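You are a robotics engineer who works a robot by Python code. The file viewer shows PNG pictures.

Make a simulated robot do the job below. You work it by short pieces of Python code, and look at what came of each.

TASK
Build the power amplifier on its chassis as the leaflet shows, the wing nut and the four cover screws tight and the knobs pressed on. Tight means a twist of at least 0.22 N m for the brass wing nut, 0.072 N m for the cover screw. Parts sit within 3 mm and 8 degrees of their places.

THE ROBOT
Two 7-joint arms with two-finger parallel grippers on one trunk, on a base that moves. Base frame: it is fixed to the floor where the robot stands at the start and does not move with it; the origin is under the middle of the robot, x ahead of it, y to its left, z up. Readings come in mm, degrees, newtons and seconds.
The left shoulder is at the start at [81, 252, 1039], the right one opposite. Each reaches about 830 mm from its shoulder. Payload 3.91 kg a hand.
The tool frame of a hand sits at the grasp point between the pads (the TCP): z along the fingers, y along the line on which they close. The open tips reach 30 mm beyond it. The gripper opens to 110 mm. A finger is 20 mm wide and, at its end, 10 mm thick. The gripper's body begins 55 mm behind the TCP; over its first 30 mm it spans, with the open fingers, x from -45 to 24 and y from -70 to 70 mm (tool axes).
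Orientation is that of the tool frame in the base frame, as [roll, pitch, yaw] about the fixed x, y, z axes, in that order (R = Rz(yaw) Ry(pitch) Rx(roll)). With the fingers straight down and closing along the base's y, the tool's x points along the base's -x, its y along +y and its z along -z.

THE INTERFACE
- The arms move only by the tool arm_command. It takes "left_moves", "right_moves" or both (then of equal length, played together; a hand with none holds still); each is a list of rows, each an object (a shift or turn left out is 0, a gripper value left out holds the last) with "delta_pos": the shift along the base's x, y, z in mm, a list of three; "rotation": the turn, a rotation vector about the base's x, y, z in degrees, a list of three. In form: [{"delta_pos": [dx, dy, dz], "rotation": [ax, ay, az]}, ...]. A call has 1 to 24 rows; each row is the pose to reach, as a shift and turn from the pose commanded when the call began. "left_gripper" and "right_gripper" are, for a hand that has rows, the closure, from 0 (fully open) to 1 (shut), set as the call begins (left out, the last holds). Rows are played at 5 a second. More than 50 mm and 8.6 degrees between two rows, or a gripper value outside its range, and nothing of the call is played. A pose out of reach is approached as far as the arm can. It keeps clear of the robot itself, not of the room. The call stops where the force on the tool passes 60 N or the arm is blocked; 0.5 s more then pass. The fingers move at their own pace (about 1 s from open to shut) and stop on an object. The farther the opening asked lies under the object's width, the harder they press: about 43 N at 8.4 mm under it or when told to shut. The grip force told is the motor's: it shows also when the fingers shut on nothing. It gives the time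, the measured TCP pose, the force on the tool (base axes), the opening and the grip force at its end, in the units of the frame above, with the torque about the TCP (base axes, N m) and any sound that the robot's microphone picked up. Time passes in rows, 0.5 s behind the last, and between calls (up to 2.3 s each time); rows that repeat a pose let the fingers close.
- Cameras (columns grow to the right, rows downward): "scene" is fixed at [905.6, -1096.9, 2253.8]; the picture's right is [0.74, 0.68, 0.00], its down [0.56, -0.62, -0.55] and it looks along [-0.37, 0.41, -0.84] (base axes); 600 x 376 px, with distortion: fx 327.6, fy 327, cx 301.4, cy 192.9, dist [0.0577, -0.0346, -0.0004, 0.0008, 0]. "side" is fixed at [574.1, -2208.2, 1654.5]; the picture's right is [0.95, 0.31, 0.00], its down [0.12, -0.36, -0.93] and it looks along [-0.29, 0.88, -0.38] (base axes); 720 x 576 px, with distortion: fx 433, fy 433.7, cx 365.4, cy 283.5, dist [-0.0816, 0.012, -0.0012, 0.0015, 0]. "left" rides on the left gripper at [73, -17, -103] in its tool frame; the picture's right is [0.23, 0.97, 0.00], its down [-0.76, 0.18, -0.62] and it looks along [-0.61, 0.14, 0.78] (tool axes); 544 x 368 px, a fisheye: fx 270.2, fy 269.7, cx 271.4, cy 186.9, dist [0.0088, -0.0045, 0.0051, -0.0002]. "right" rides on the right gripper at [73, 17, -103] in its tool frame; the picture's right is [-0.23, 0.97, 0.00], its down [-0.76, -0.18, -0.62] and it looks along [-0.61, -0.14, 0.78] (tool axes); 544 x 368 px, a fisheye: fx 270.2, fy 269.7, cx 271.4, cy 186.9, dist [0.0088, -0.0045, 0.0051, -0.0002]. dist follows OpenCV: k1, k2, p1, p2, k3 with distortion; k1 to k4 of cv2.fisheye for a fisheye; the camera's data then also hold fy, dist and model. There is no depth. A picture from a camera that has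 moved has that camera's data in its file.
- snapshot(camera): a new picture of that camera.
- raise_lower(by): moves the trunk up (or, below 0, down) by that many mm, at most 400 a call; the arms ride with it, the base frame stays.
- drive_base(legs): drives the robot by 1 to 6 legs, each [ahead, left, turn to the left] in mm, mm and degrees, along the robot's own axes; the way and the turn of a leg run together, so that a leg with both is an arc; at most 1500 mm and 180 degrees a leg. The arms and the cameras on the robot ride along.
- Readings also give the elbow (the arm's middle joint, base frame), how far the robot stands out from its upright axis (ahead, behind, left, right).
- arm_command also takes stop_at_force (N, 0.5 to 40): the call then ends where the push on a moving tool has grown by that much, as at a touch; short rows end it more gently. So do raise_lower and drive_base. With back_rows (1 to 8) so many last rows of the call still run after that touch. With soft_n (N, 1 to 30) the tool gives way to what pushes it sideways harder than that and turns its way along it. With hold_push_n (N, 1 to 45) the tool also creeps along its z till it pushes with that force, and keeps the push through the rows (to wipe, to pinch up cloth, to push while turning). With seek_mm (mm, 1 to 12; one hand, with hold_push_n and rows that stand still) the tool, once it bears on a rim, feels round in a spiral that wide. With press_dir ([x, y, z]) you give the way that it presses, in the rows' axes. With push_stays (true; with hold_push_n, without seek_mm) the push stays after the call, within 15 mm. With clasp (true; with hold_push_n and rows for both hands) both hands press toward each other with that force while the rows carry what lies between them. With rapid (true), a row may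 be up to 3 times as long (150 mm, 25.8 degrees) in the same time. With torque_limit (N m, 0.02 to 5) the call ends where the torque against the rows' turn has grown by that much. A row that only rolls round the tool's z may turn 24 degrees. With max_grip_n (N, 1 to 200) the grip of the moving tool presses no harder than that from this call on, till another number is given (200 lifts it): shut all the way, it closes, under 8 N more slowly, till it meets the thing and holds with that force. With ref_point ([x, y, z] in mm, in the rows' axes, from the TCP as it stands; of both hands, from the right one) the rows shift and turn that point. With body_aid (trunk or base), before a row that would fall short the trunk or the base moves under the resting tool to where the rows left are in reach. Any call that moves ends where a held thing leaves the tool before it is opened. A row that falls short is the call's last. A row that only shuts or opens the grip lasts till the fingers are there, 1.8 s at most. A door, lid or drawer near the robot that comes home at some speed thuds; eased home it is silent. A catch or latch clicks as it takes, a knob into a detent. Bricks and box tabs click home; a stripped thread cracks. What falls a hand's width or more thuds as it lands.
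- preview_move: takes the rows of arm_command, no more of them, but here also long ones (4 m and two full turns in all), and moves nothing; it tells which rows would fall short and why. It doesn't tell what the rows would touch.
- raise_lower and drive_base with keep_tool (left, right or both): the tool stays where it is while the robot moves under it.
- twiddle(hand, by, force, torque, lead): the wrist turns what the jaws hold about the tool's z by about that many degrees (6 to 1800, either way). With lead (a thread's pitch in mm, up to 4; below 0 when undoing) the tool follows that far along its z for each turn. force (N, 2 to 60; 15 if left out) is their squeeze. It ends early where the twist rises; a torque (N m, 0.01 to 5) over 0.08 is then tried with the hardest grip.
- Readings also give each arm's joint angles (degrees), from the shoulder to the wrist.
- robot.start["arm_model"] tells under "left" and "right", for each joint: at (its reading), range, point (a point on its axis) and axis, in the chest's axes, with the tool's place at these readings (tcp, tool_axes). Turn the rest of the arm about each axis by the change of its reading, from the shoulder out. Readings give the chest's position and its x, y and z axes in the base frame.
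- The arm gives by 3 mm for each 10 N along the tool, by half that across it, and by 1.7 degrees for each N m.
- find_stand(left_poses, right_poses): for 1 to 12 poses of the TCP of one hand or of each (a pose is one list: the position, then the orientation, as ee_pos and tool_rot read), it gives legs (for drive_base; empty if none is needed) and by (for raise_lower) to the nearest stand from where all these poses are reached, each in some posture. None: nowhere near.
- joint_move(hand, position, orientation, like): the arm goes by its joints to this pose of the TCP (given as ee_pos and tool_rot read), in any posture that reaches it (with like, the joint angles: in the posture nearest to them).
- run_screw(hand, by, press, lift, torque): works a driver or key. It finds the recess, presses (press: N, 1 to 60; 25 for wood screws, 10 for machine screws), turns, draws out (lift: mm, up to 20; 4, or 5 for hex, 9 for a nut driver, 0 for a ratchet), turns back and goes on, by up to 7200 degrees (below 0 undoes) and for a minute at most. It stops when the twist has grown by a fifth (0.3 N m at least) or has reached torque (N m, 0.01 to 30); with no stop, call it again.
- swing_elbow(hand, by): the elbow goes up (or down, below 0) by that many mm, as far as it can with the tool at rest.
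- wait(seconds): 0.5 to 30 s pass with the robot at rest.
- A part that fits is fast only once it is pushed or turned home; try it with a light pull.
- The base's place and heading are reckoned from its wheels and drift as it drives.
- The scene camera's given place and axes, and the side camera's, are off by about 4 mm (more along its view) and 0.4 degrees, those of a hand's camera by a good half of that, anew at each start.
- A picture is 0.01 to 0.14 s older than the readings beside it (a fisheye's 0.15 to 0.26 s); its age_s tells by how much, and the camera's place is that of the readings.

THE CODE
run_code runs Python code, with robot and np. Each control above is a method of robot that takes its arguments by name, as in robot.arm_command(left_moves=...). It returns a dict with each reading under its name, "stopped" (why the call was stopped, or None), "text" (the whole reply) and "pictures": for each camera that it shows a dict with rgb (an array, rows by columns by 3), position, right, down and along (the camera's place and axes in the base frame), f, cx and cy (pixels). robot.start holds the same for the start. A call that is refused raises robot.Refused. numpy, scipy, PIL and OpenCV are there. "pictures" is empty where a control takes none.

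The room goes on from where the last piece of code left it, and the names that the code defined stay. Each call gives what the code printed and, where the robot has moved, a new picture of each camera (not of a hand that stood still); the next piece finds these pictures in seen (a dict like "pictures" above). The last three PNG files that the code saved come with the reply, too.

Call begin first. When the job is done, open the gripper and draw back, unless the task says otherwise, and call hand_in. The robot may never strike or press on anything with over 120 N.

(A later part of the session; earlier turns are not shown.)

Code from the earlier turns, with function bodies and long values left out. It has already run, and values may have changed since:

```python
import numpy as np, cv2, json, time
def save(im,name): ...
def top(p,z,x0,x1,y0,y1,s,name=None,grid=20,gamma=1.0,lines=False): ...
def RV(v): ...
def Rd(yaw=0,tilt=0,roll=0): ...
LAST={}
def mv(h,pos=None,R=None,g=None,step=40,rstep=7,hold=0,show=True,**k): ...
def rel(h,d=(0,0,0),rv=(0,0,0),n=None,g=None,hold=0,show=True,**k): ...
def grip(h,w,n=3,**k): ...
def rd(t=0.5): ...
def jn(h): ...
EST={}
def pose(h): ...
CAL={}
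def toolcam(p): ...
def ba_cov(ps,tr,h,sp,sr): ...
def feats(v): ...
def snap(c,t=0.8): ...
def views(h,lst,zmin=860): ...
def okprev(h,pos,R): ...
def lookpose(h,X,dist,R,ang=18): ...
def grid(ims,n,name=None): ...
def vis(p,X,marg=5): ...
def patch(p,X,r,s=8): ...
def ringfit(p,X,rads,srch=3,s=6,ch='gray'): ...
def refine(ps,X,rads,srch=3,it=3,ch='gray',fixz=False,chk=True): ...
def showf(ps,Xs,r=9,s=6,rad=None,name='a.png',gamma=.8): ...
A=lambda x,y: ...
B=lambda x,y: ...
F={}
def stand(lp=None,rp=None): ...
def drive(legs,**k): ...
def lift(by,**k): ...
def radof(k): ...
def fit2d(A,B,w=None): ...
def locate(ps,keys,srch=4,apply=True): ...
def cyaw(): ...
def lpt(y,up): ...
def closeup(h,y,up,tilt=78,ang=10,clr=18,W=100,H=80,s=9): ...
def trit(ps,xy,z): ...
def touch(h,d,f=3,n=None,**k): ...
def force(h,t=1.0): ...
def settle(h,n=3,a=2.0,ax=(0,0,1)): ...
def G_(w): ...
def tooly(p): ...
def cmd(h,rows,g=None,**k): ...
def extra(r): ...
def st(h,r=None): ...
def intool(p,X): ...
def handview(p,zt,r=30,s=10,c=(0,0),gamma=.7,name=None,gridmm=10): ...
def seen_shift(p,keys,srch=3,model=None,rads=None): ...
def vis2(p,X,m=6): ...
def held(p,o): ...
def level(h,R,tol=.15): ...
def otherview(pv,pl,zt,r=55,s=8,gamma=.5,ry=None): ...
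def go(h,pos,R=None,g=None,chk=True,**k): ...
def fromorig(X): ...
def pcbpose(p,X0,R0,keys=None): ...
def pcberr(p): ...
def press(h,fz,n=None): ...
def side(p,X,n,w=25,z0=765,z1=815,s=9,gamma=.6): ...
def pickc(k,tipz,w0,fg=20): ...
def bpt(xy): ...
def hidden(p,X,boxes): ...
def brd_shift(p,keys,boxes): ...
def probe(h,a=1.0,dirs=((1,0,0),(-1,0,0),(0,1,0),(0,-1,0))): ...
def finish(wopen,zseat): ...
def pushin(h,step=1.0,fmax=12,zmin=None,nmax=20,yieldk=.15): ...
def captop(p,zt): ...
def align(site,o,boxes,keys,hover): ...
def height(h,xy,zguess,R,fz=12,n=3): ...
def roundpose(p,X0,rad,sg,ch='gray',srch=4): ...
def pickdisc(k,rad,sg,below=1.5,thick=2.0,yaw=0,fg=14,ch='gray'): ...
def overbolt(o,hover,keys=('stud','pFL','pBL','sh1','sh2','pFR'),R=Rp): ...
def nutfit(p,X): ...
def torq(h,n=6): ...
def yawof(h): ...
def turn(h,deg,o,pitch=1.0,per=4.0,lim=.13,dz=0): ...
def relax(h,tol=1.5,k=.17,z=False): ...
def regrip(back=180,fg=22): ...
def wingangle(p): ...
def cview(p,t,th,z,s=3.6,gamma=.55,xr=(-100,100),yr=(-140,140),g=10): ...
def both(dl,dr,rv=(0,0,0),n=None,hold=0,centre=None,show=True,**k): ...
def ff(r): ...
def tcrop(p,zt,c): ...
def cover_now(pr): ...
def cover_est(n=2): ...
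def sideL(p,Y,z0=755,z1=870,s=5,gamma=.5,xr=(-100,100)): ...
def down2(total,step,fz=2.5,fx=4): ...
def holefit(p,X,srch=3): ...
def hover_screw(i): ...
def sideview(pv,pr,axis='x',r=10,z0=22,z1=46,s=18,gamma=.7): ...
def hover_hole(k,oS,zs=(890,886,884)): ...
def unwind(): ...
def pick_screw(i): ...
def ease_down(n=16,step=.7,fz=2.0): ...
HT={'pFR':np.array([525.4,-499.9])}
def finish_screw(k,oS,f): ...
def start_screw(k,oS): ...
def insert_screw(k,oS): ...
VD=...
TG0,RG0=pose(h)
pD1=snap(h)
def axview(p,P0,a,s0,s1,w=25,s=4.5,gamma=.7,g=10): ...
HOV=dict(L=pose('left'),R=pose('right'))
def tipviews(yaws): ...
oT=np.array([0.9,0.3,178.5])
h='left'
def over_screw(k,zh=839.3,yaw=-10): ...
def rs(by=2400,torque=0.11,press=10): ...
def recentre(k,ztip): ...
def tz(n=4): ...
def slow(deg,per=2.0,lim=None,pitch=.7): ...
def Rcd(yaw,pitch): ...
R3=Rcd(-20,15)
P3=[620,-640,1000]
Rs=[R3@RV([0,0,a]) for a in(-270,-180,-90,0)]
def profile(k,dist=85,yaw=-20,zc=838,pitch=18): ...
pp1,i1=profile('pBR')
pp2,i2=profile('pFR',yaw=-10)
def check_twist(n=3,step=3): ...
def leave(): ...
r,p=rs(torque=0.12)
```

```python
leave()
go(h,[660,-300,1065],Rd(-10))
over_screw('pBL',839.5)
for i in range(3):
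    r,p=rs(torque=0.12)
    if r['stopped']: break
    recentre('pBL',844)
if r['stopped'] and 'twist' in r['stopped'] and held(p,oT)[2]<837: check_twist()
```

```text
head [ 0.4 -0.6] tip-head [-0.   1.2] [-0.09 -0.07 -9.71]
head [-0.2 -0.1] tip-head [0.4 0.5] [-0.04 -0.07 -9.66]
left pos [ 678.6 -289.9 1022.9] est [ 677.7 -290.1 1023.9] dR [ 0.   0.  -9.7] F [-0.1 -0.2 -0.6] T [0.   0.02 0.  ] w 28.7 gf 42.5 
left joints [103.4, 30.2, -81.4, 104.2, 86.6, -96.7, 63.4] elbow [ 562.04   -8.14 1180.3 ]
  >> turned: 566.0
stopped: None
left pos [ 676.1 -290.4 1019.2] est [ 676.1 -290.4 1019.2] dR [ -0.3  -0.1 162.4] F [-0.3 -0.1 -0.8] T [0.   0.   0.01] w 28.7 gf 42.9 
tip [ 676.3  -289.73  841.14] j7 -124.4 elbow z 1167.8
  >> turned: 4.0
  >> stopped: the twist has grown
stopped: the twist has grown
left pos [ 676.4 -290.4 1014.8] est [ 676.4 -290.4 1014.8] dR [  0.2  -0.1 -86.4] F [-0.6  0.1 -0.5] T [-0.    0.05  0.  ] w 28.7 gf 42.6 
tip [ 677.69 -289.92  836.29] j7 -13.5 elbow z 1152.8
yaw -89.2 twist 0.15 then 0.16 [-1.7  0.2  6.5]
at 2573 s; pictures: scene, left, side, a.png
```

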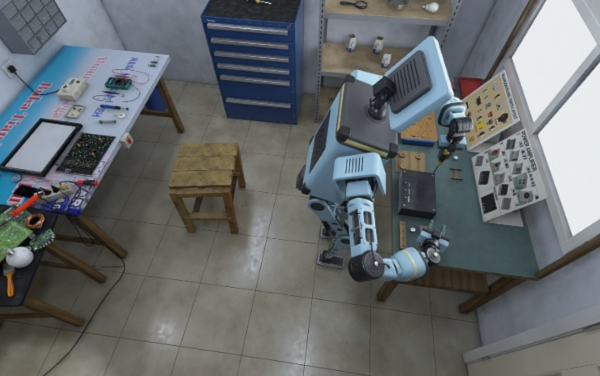

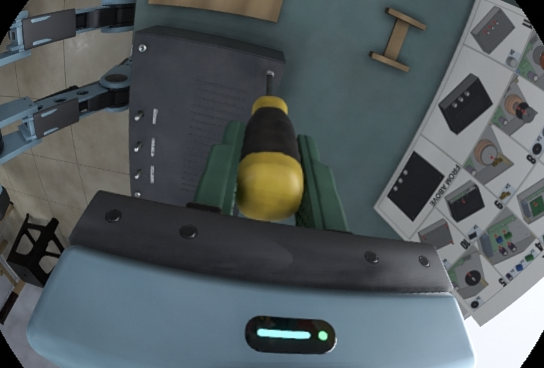

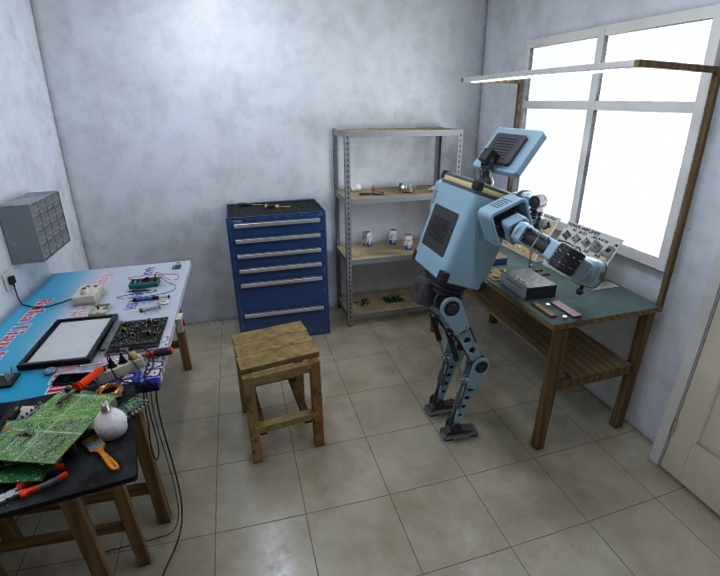

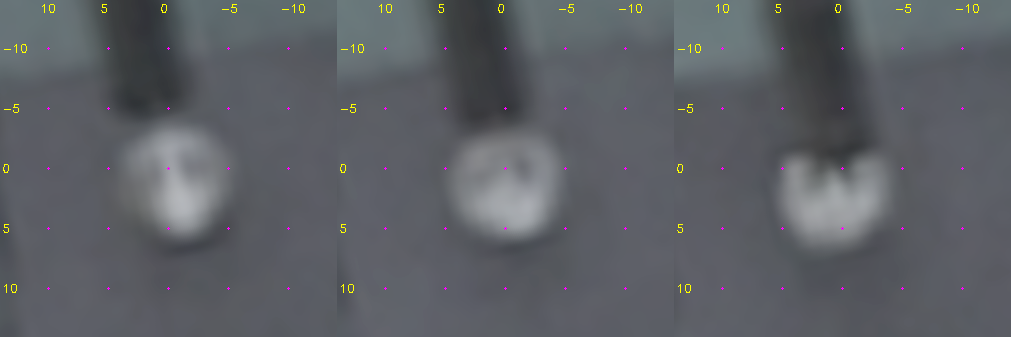

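```python
leave()
go(h,[665,-490,1065],Rd(-10))
over_screw('pBR',838)
r,p=rs(by=200,torque=0.12)
if r['stopped'] and 'twist' in r['stopped'] and held(p,oT)[2]<837: check_twist()
```

```text
head [-0.6 -0.3] tip-head [0.5 0.5] [-0.07 -0.02 -9.61]
head [-0.2 -0.5] tip-head [0.6 0.6] [-0.09 -0.05 -9.61]
left pos [ 670.7 -506.1 1022.8] est [ 669.7 -505.9 1022.5] dR [-0.1 -0.1 -9.6] F [ 0.2 -0.1 -1.1] T [-0.01 -0.04  0.03] w 28.7 gf 43.2 
left joints [104.4, -5.4, -82.7, 75.6, 83.7, -96.2, 70.5] elbow [ 589.38 -208.47 1181.7 ]
  >> turned: 5.0
  >> stopped: the twist has grown
stopped: the twist has grown
left pos [ 667.8 -504.8 1014.4] est [ 667.8 -504.8 1014.4] dR [  0.2  -0.8 -88.2] F [ 0.4 -0.1 -0.7] T [-0.03 -0.03 -0.02] w 29.1 gf 42.9 
tip [ 669.61 -505.87  835.72] j7 -7.4 elbow z 1173.6
yaw -91.2 twist -0.01 then 0.03 [0.2 0.1 6.5]
yaw -93.9 twist 0.14 then 0.09 [-0.3  0.3  6.1]
at 2613 s; pictures: scene, left, side, a.png
```

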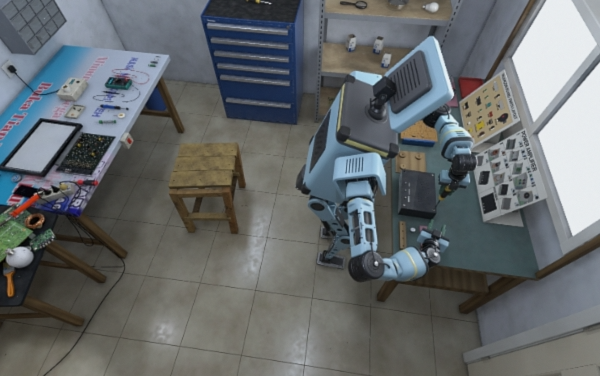

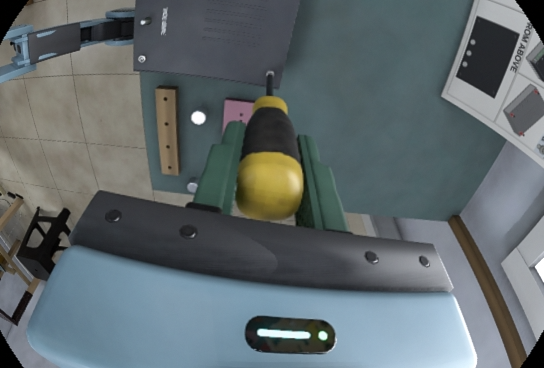

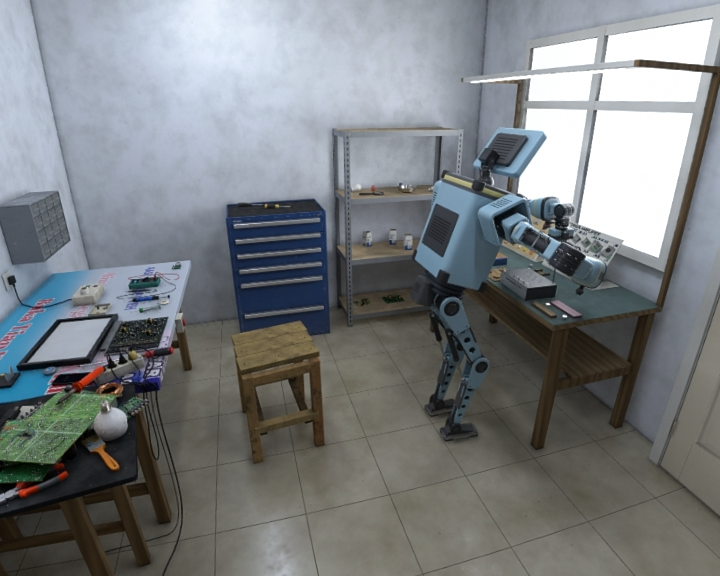

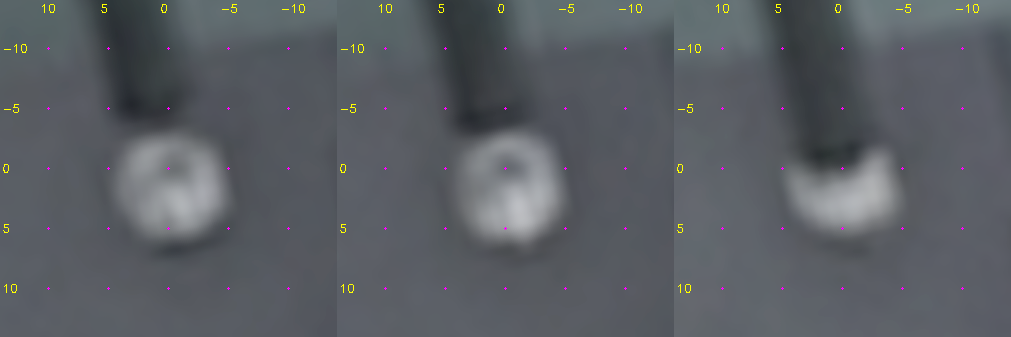

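```python
leave(); go(h,[640,-300,1075],Rd(-10))
pp2,i2=profile('pFR',yaw=-15)
grid([i2,side(pp2,np.r_[HT['pFL'],836],[0,1,0],w=12,z0=826,z1=846,s=22,gamma=.7),side(pp2,np.r_[HT['pBL'],836],[0.45,0.89,0],w=12,z0=826,z1=846,s=22,gamma=.7)],3,'a.png')
go('right',[600,-640,1000],R3)
for a in(-90,-180): go('right',[600,-620,1010],R3@RV([0,0,a]))
PL,RLq=HOV['L']; PR,RRq=HOV['R']
go('left',PL,RLq); go('right',PR-RRq[:,2]*65,RRq,g=G_(56)); jn('right')
pR=snap('right'); handview(pR,82,90,4,gridmm=10,name='b.png')
```

```text
right joints [31.5, 50.6, -38.6, 128.4, -67.1, 18.4, -63.4] elbow [ 336.62 -898.25  988.7 ]
at 2641 s; pictures: scene, right, left, side, a.png, b.png
```

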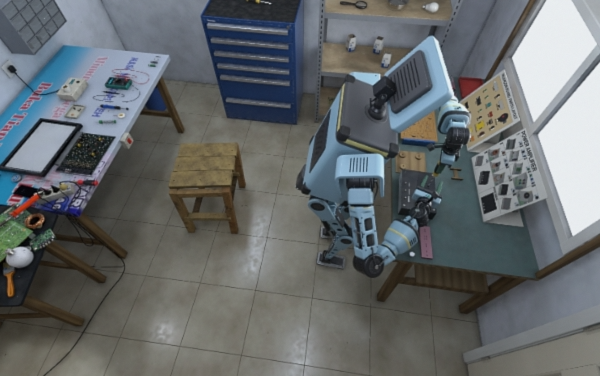

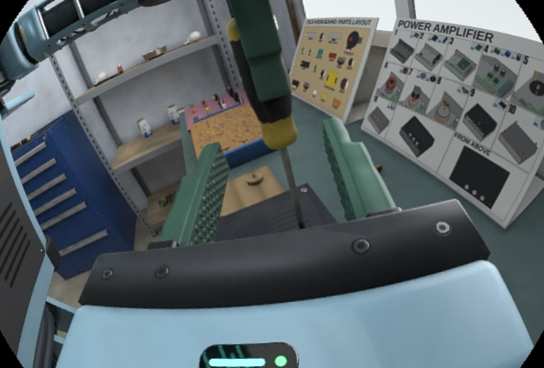

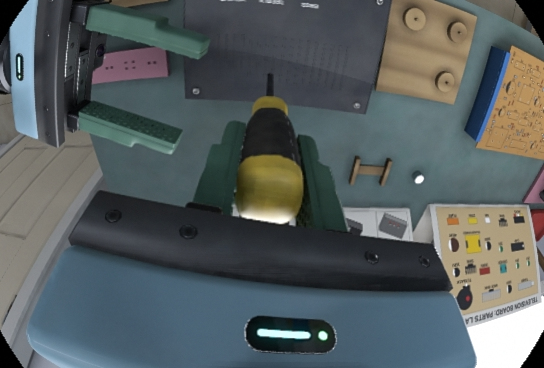

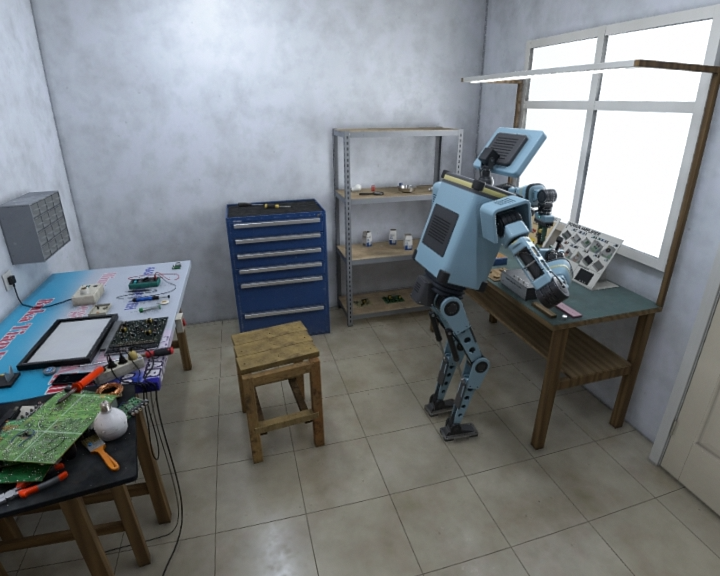

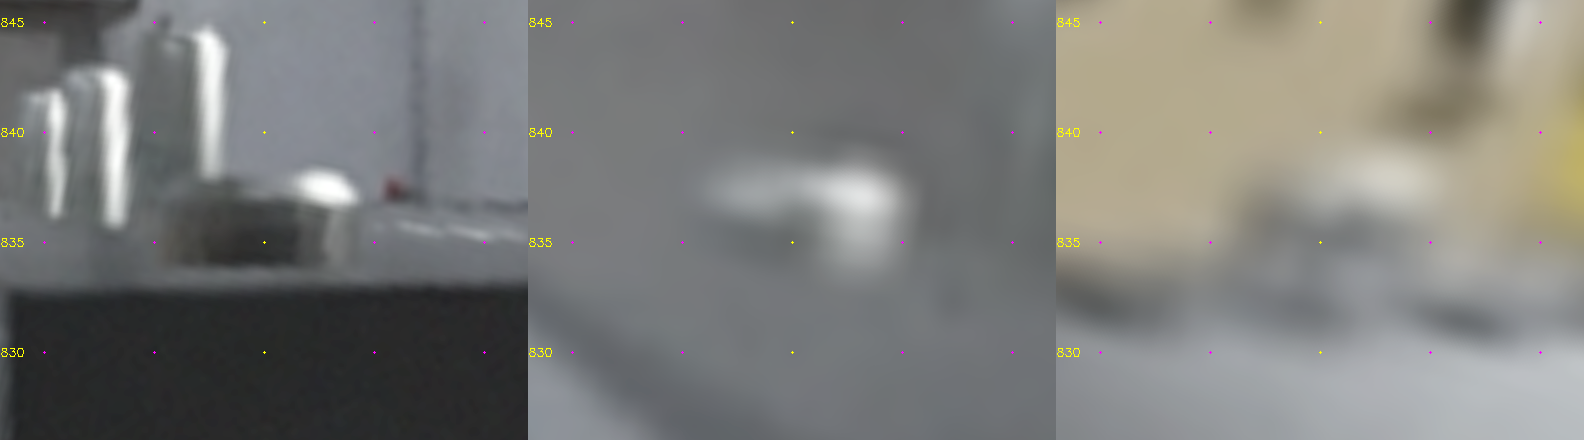

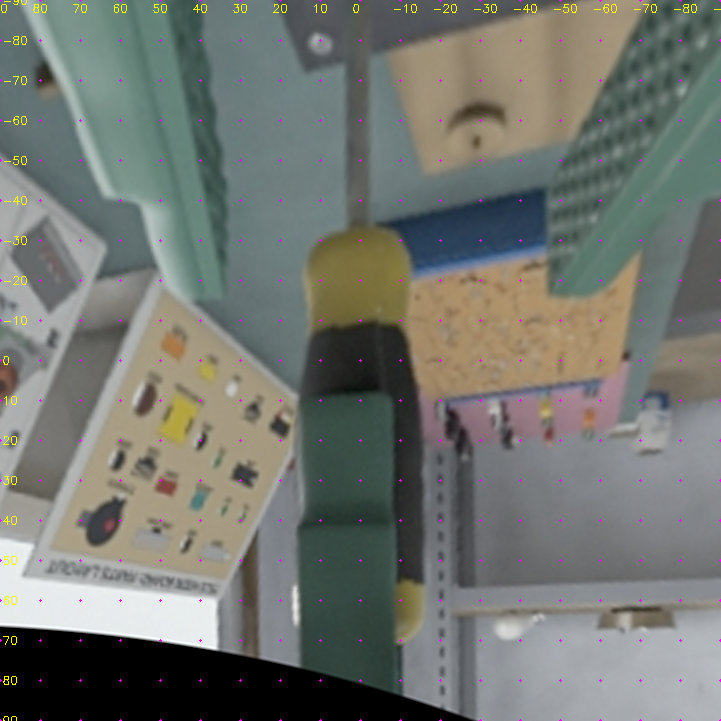

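```python
r=mv('right',PR,RRq,step=6,stop_at_force=3)
assert not r['stopped']
r=grip('right',0,n=7,max_grip_n=200); rd(.5); st('left')
assert 27<LAST['right_width']<35
r=grip('left',54,n=5); r=rel('left',[0,0,75],n=10,stop_at_force=4)
assert not r['stopped']
go('left',[620,-180,1150],Rd(0))
pR=snap('right'); grid([handview(q,17,90,3,gridmm=10) for q in(pD1,pR)],2,'a.png')
```

```text
right pos [ 623.8 -427.7 1019.7] est [ 624.4 -426.6 1019.8] dR [-137.7   88.9  112.2] F [-0.2  1.   0.1] T [ 0.01  0.03 -0.01] w 56.0 gf 0.2 
right pos [ 623.9 -427.8 1019.3] est [ 624.3 -426.8 1019.7] dR [-137.    88.9  112.7] F [ 0.2 -0.3  0.1] T [ 0.03 -0.05 -0.01] w 29.8 gf 42.5 
left pos [ 631.2 -409.3 1065.6] est [ 631.  -409.8 1066. ] dR [ -0.   -0.1 -10. ] F [ 0.3  0.3 -1.2] T [ 0.02 -0.    0.01] w 29.1 gf 43.0 
left pos [ 631.3 -409.3 1065.6] est [ 631.  -409.8 1066. ] dR [ -0.   -0.1 -10. ] F [ 0.  -0.  -0.2] T [0.01 0.02 0.02] w 53.6 gf 0.1 
left pos [ 631.7 -409.7 1140.8] est [ 631.1 -409.8 1140.9] dR [ -0.   -0.1 -10. ] F [-0.3  0.4  1.1] T [0.01 0.01 0.  ] w 53.6 gf 0.0
at 2655 s; pictures: scene, right, left, side, a.png
```

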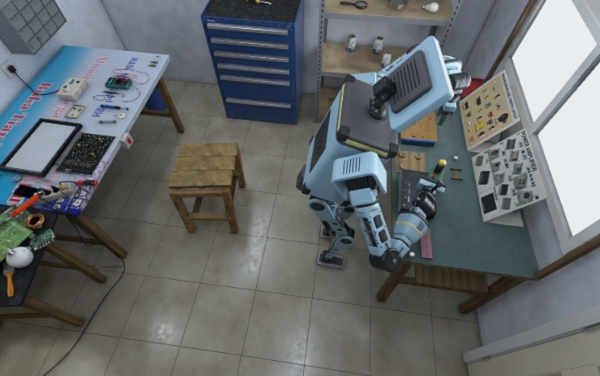

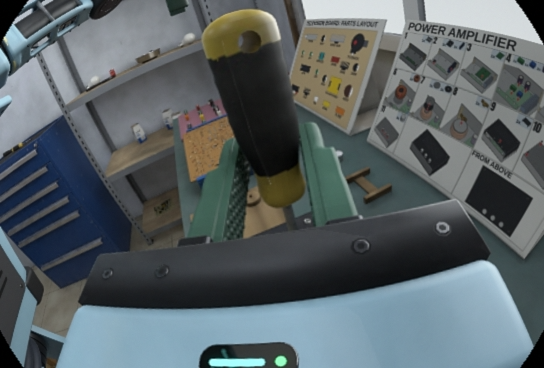

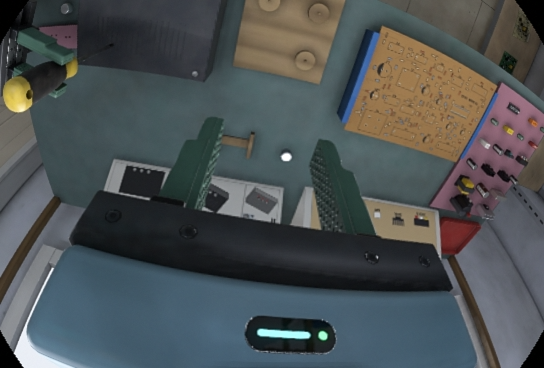

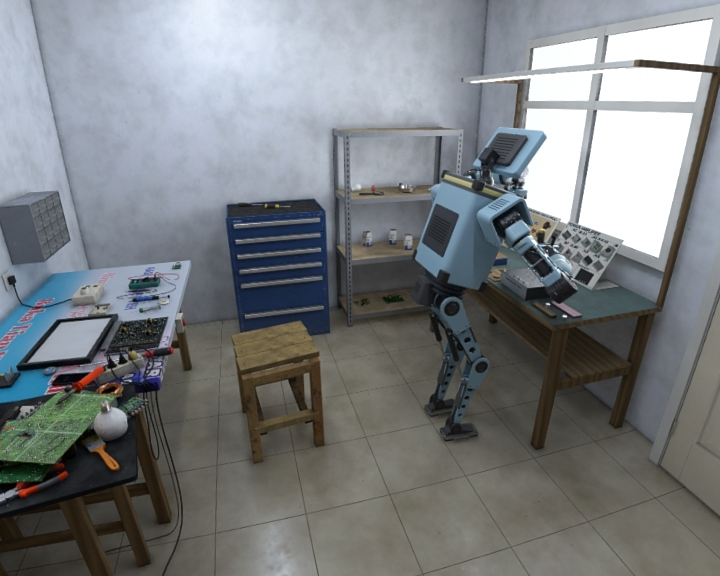

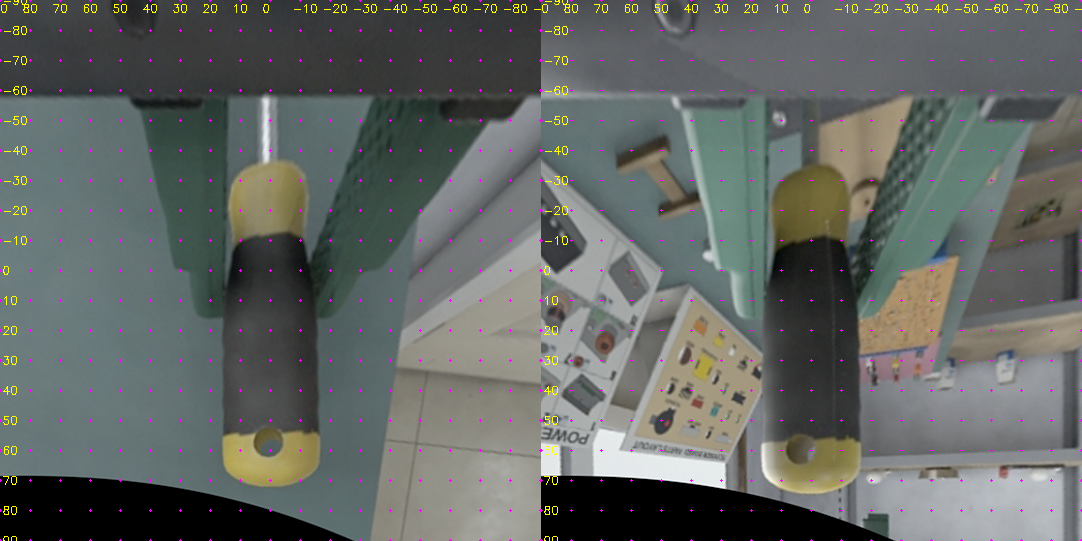

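```python
h='right'
go(h,[640,-500,1050],RV([45,0,0])@Rd(-90)); go(h,[680,-600,1060],Rd(-90)); go('left',[600,-80,1100],Rd(0))
lift(-100)
go(h,[800,-680,930],Rd(-10,-4.5)); TGn=TG0-RG0[:,0]*1.5
go(h,TGn+[0,0,40],RG0); go(h,TGn+[0,0,8],RG0); jn(h)
for i in range(14):
    r=rel(h,[0,0,-.8],n=1,hold=3,show=False); f=r[h+'_mean force']; print('%.1f'%EST[h]['p'][2],f.round(1),r[h+'_ft_torque'])
    if f[2]>1.0: break
```

```text
chest [ 273.48 -401.8  1105.7 ] None
right joints [105.2, 28.7, -80.2, 53.5, -100.5, 88.7, -162.6] elbow [ 586.24 -788.18 1024.3 ]
800.2 [ 0.1 -0.1 -1. ] [-0.01  0.02  0.03]
799.3 [ 0.2 -0.2 -1.2] [0. 0. 0.]
798.5 [-0.  -0.5 -0.8] [-0.    0.01  0.  ]
797.5 [ 0.1 -0.  -0.5] [0.   0.   0.02]
796.7 [-0.   0.  -0.7] [-0.01  0.03 -0.01]
795.9 [ 0.2  0.1 -0.7] [0.05 0.   0.03]
795.1 [-0.  -0.1 -0.8] [-0.01 -0.    0.01]
794.3 [ 0.2 -0.3 -0.4] [0.01 0.01 0.02]
793.4 [ 0.   0.1 -0.9] [-0.03  0.02  0.01]
792.6 [ 0.1 -0.3 -0.5] [0.01 0.   0.04]
791.8 [-0.8 -0.4  2.4] [-0.01 -0.04 -0.01]
at 2681 s; pictures: scene, right, left, side
```

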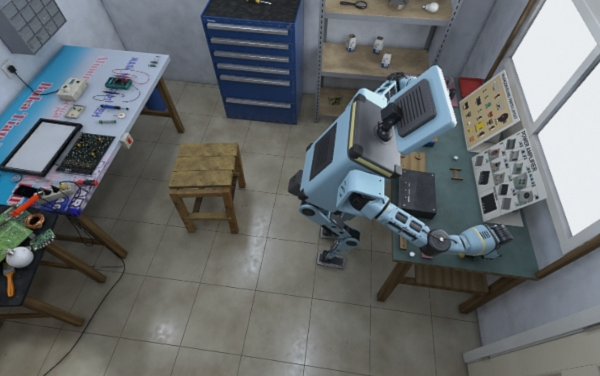

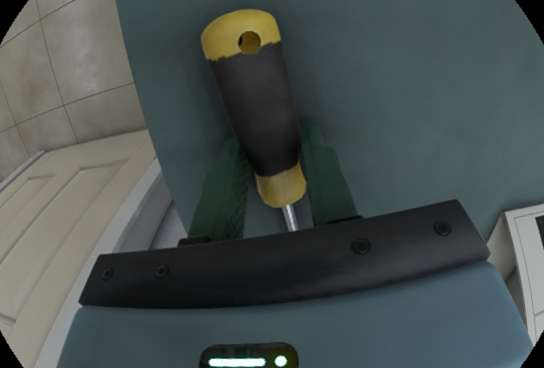

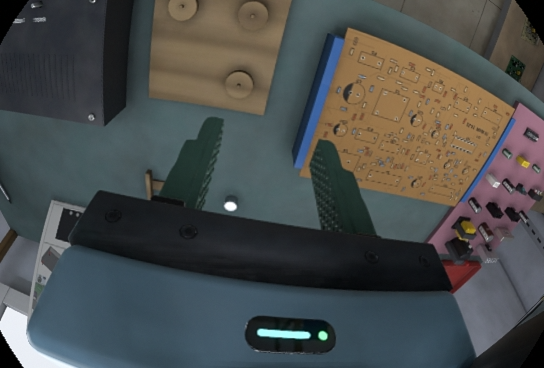

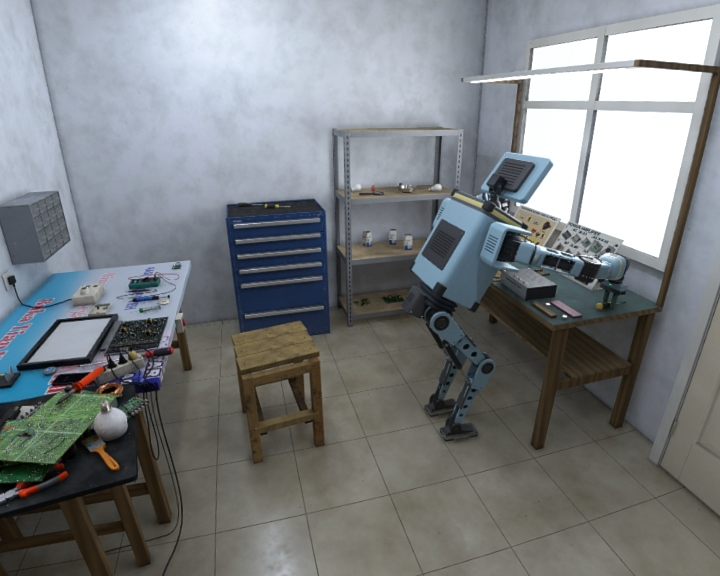

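```python
rel(h,[0,0,.5],n=1,hold=1,show=False)
grip(h,36,n=6); grip(h,50,n=6)
r=rel(h,-RG0[:,2]*50,n=8,stop_at_force=3)
p=snap(h)
grid([np.ascontiguousarray(np.rot90(top(q,777,750,1020,-725,-645,4.2,grid=10,gamma=.8),-1)) for q in(VD[1],p)],1,'a.png')
go(h,[700,-660,900],Rd(-10),g=G_(60))
```

```text
right pos [ 865.  -687.7  792.3] est [ 864.  -688.   792.3] dR [0.1 4.4 6.5] F [ 0.2 -0.   0.3] T [0.03 0.01 0.  ] w 35.7 gf 0.1 
right pos [ 865.1 -687.8  792.3] est [ 864.  -688.   792.3] dR [0.1 4.4 6.5] F [-0.1 -0.  -0.1] T [-0.01 -0.01  0.  ] w 49.6 gf 0.1 
right pos [ 867.7 -686.8  841.5] est [ 867.9 -687.5  842.1] dR [0.1 4.4 6.5] F [-0.5  0.8  0.2] T [ 0.   -0.01 -0.01] w 49.6 gf 0.1
at 2689 s; pictures: scene, right, side, a.png
```

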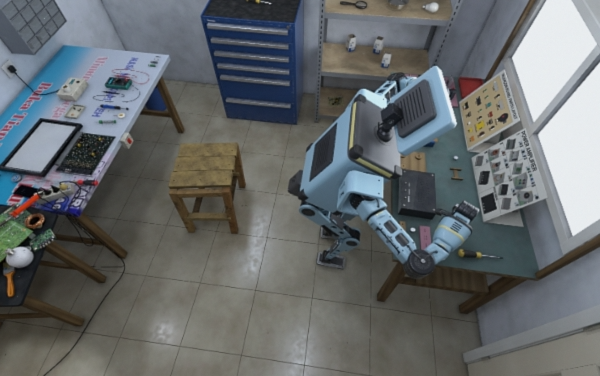

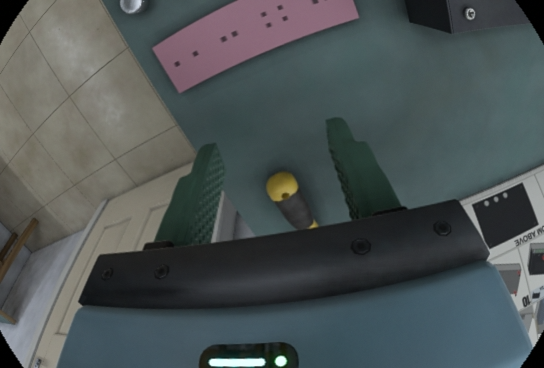

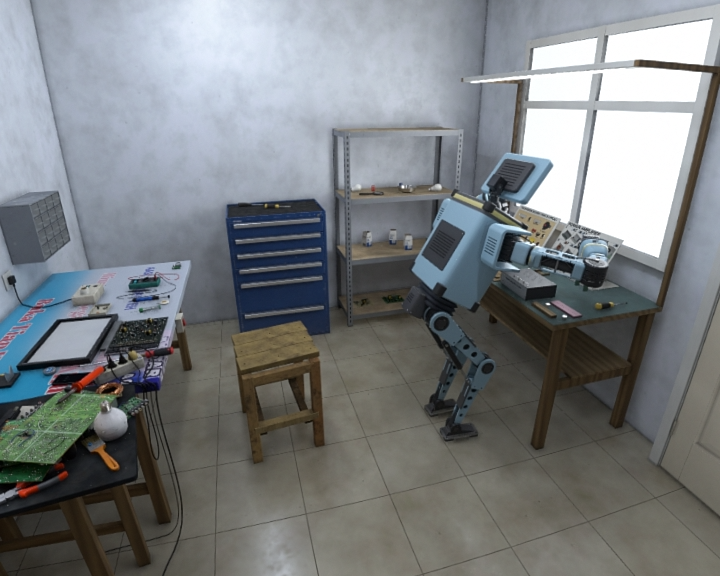

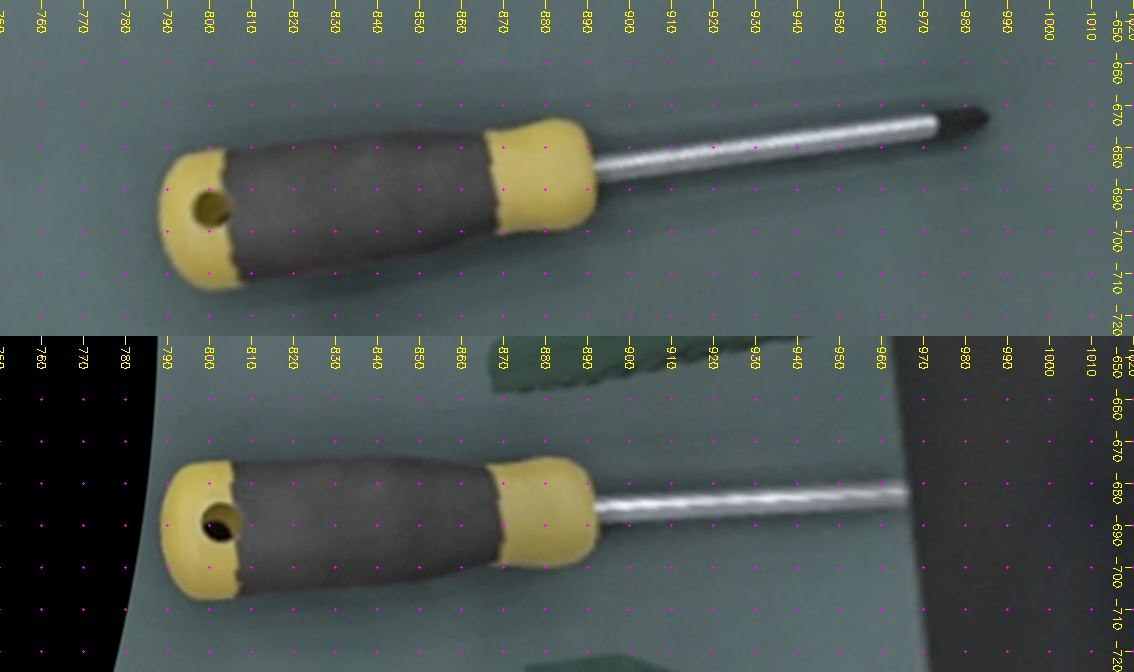

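```python
K0={'K1':fromorig([577,-597,778]),'K2':fromorig([568,-725,778]),'K3':fromorig([830,-90,778])}; print(K0)
go('left',[740,-100,920],Rd(0),g=G_(60))
VK3=views('left',[(K0['K3'],175,0,-5,0),(K0['K3'],175,0,20,0),(K0['K3'],175,-60,15,0)],zmin=797)
go('left',[740,-100,920],Rd(0))
VK=views('right',[(K0['K1'],175,0,-17,0),(K0['K2'],175,0,-17,0),(K0['K1']+[0,-50,0],200,0,-50,0)],zmin=797)
go('right',[680,-620,930],Rd(0))
def pt(p,X,r=18,s=9): 
    im=patch(p,X,r,s); im=(255*(im/255.)**.9).astype(np.uint8); cv2.drawMarker(im,(r*s,r*s),(255,0,0),cv2.MARKER_CROSS,9,1); return im
ims=[pt(p,K0['K3']) for p in VK3]
while len(ims)<3: ims.append(ims[0]*0)
ims+=[pt(p,K0['K1']) for p in VK]+[pt(p,K0['K2']) for p in VK]
grid(ims,3,'a.png')
```

```text
{'K1': array([ 579.96, -600.21,  778.  ]), 'K2': array([ 570.72, -728.2 ,  778.  ]), 'K3': array([833.89, -93.68, 778.  ])}
at 2710 s; pictures: scene, right, left, side, a.png
```

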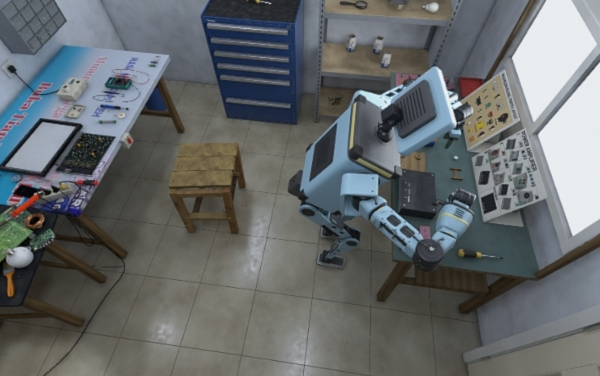

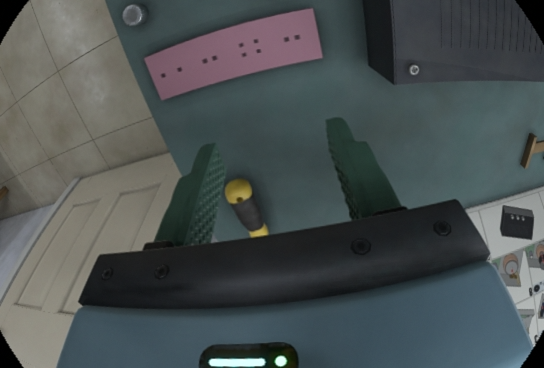

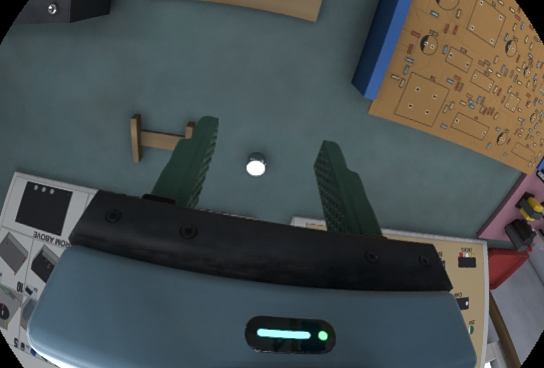

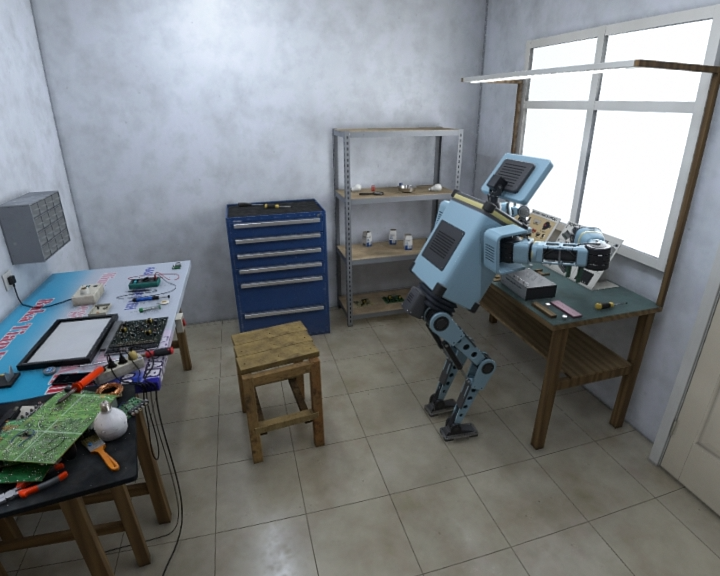

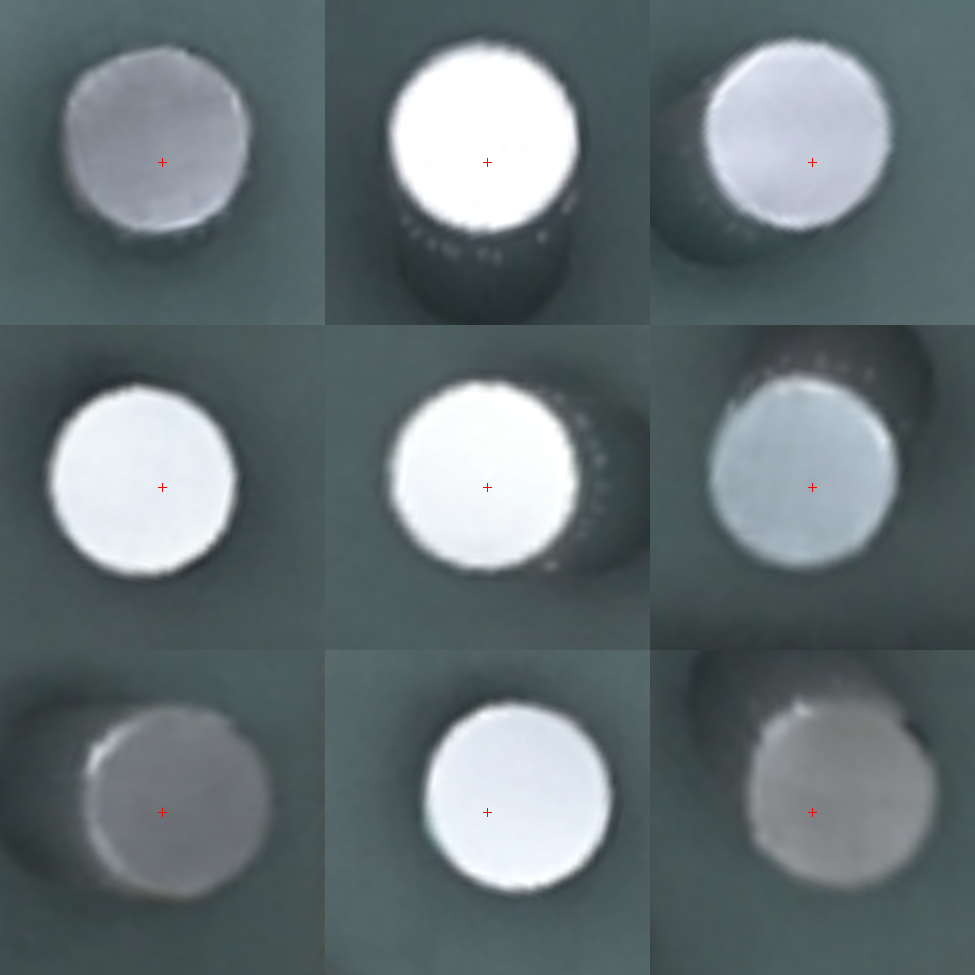

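```python
K={}
for k,V_ in(('K1',VK),('K2',VK),('K3',VK3)):
    X,obs=refine(V_,K0[k],[(10.2,1)],srch=5,chk=False); K[k]=X; print(k,X,[(o_[2]-X)[:2].round(1) for o_ in obs])
lift(100); h='right'
go('left',[640,-60,1000],Rd(0))
# shafts
go(h,[580,-412,905],Rd(0),g=G_(70)); VSH=views(h,[(np.array([533.4,-412.6,847]),170,0,-17,0),(np.array([533.4,-412.6,847]),170,-90,-35,0),(np.array([533.4,-412.6,847]),170,-90,0,0)],zmin=860)
SH={}
for k in('sh1','sh2','sh3'):
    X,obs=refine(VSH,F[k],[(2.9,1)],srch=2.5,chk=False); SH[k]=X; print(k,X,F[k],[(o_[2]-X)[:2].round(1) for o_ in obs])
showf(VSH,[SH[k] for k in SH],r=9,s=16,gamma=.8)
go(h,[580,-520,905],Rd(0),g=G_(36))
```

```text
K1 [ 580.76 -598.31  776.11] [array([-0.1,  0.3]), array([ 0.6, -0.2]), array([-0.2, -0.4])]
K2 [ 572.11 -731.47  775.96] [array([-0.1,  0.8]), array([ 0.3, -0.1]), array([-0.5, -0.5])]
K3 [837.38 -93.03 776.47] [array([-0.7, -0.1]), array([ 0.3, -0.3]), array([0.2, 0.3])]
chest [ 241.81 -402.6  1210.2 ] None
skip [ 533.4 -412.6  847. ] -90 -35 [ 516.4  -465.85  882.44] 857.8613060261138 every row is in reach
sh1 [ 534.13 -367.59  846.93] [ 534.78 -367.11  847.3 ] [array([ 0.6, -0.1]), array([-0.3,  0. ])]
sh2 [ 532.68 -412.66  846.65] [ 533.36 -412.61  847.3 ] [array([ 0.3, -0. ]), array([-0.3,  0. ])]
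sh3 [ 531.06 -458.1   846.26] [ 531.84 -457.76  847.3 ] [array([ 0.3, -0. ]), array([-0.4,  0. ])]
at 2727 s; pictures: scene, right, left, side, a.png
```

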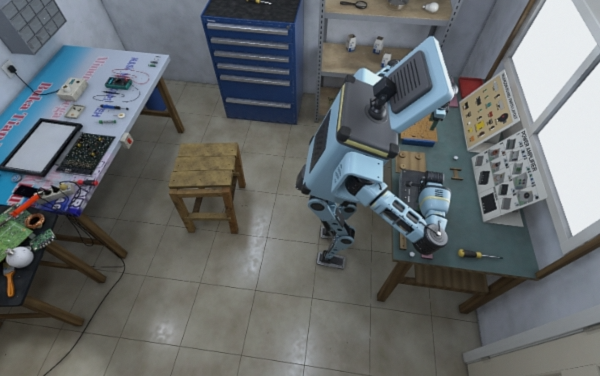

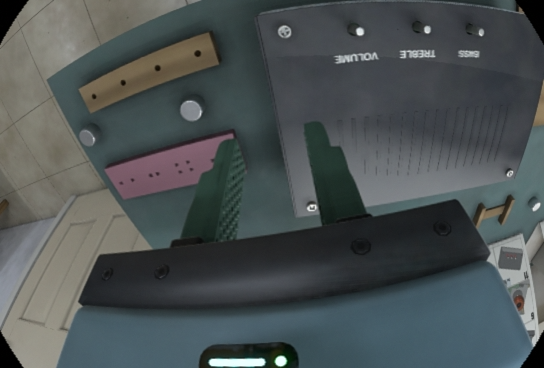

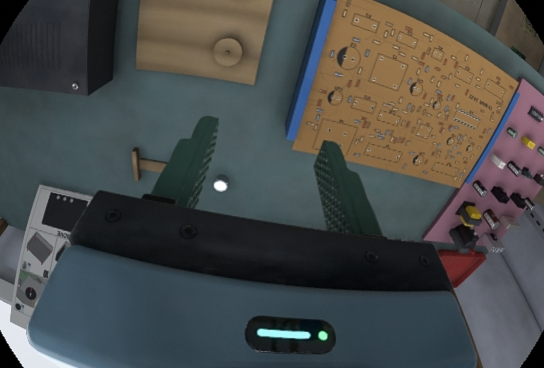

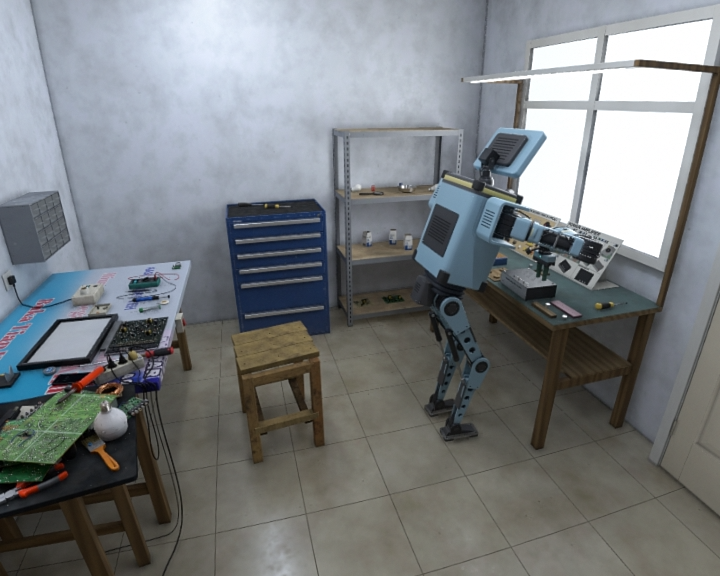

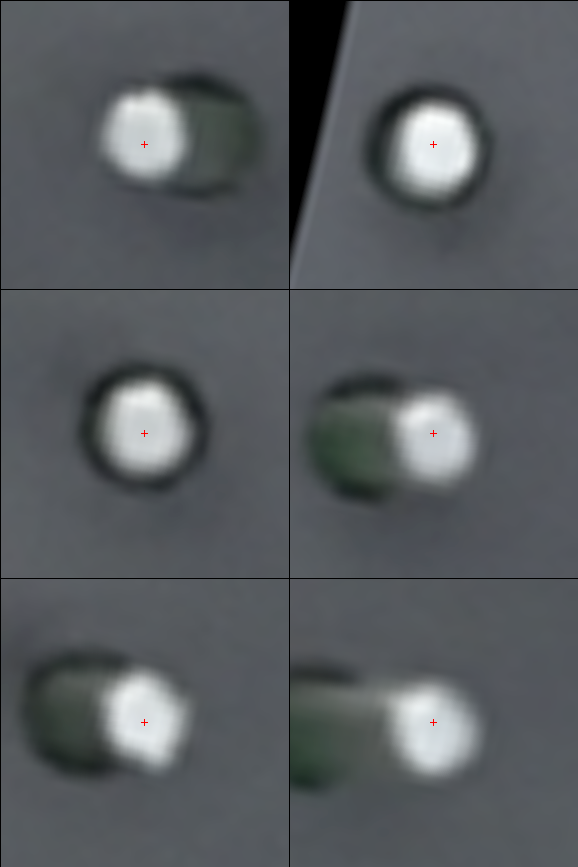

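```python
def pick_knob(k,yaw=0):
    X=np.r_[K[k][:2],776.]; R=Rd(yaw); Ys=[]
    go(h,[X[0],X[1],885],R,g=G_(36)); go(h,[X[0],X[1],824],R); level(h,R,.1)
    for z in(819,813):
        go(h,[X[0],X[1],z],None); p=snap(h); Y=ringfit(p,X,[(10.2,1)],3.5); Ys.append(Y); print('knob',None if Y is None else (Y-X).round(1))
    i0=handview(p,p['tcp'][2]-776,20,10,gridmm=5)
    Y=np.mean([y for y in Ys if y is not None],0); go(h,[Y[0],Y[1],811],None)
    r=mv(h,[Y[0],Y[1],794.5],None,step=2,stop_at_force=3,show=False)
    if r['stopped']: raise RuntimeError('touched')
    r=grip(h,0,n=7,max_grip_n=35); zt=EST[h]['p'][2]-776
    if not 17<r[h+'_width']<23: raise RuntimeError('bad grip')
    rel(h,[0,0,4],n=3,hold=1,show=False); rel(h,[0,0,20],n=4,hold=2)
    p=snap(h); Y=ringfit(p,held(p,[0,0,zt]),[(10.2,1)],2.5); o=intool(p,Y); print('in tool',o)
    grid([i0,handview(p,zt,20,10,gridmm=5)],2,'a.png')
    p_=pose(h)[0]; go(h,[p_[0],p_[1],905],None); return o
oK1=pick_knob('K1')
RU=Rd(0,0,75); go(h,[640,-500,990],Rd(0,0,30)); go(h,[640,-450,1010],RU)
pr=snap(h); XU=held(pr,[0,0,34]); RL=Rd(-17,0,-100); TL=lookpose('left',XU,175,RL,17); print(TL)
go('left',[640,-170,1000],Rd(0,0,-50),g=G_(70)); go('left',TL+[0,40,0],RL); go('left',TL,RL)
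pl=snap('left'); save(otherview(pl,pr,34.5,r=22,s=18,gamma=.6),'b.png')
```

```text
knob [ 0.6 -0.4  0. ]
knob [ 0.7 -0.4  0. ]
right pos [ 581.1 -598.9  794.6] est [ 581.4 -598.7  794.5] dR [-0.1  0.   0.1] F [0.  0.1 0. ] T [ 0.    0.02 -0.05] w 20.6 gf 31.9 
right pos [ 581.5 -598.7  819.6] est [ 581.4 -598.7  818.6] dR [-0.1  0.1  0.1] F [ 0.3  0.2 -0.2] T [ 0.01 -0.01 -0.02] w 20.6 gf 31.8 
in tool [-0.16  0.07 18.52]
[ 678.92 -365.6   972.97]
at 2756 s; pictures: scene, right, left, side, a.png, b.png
```

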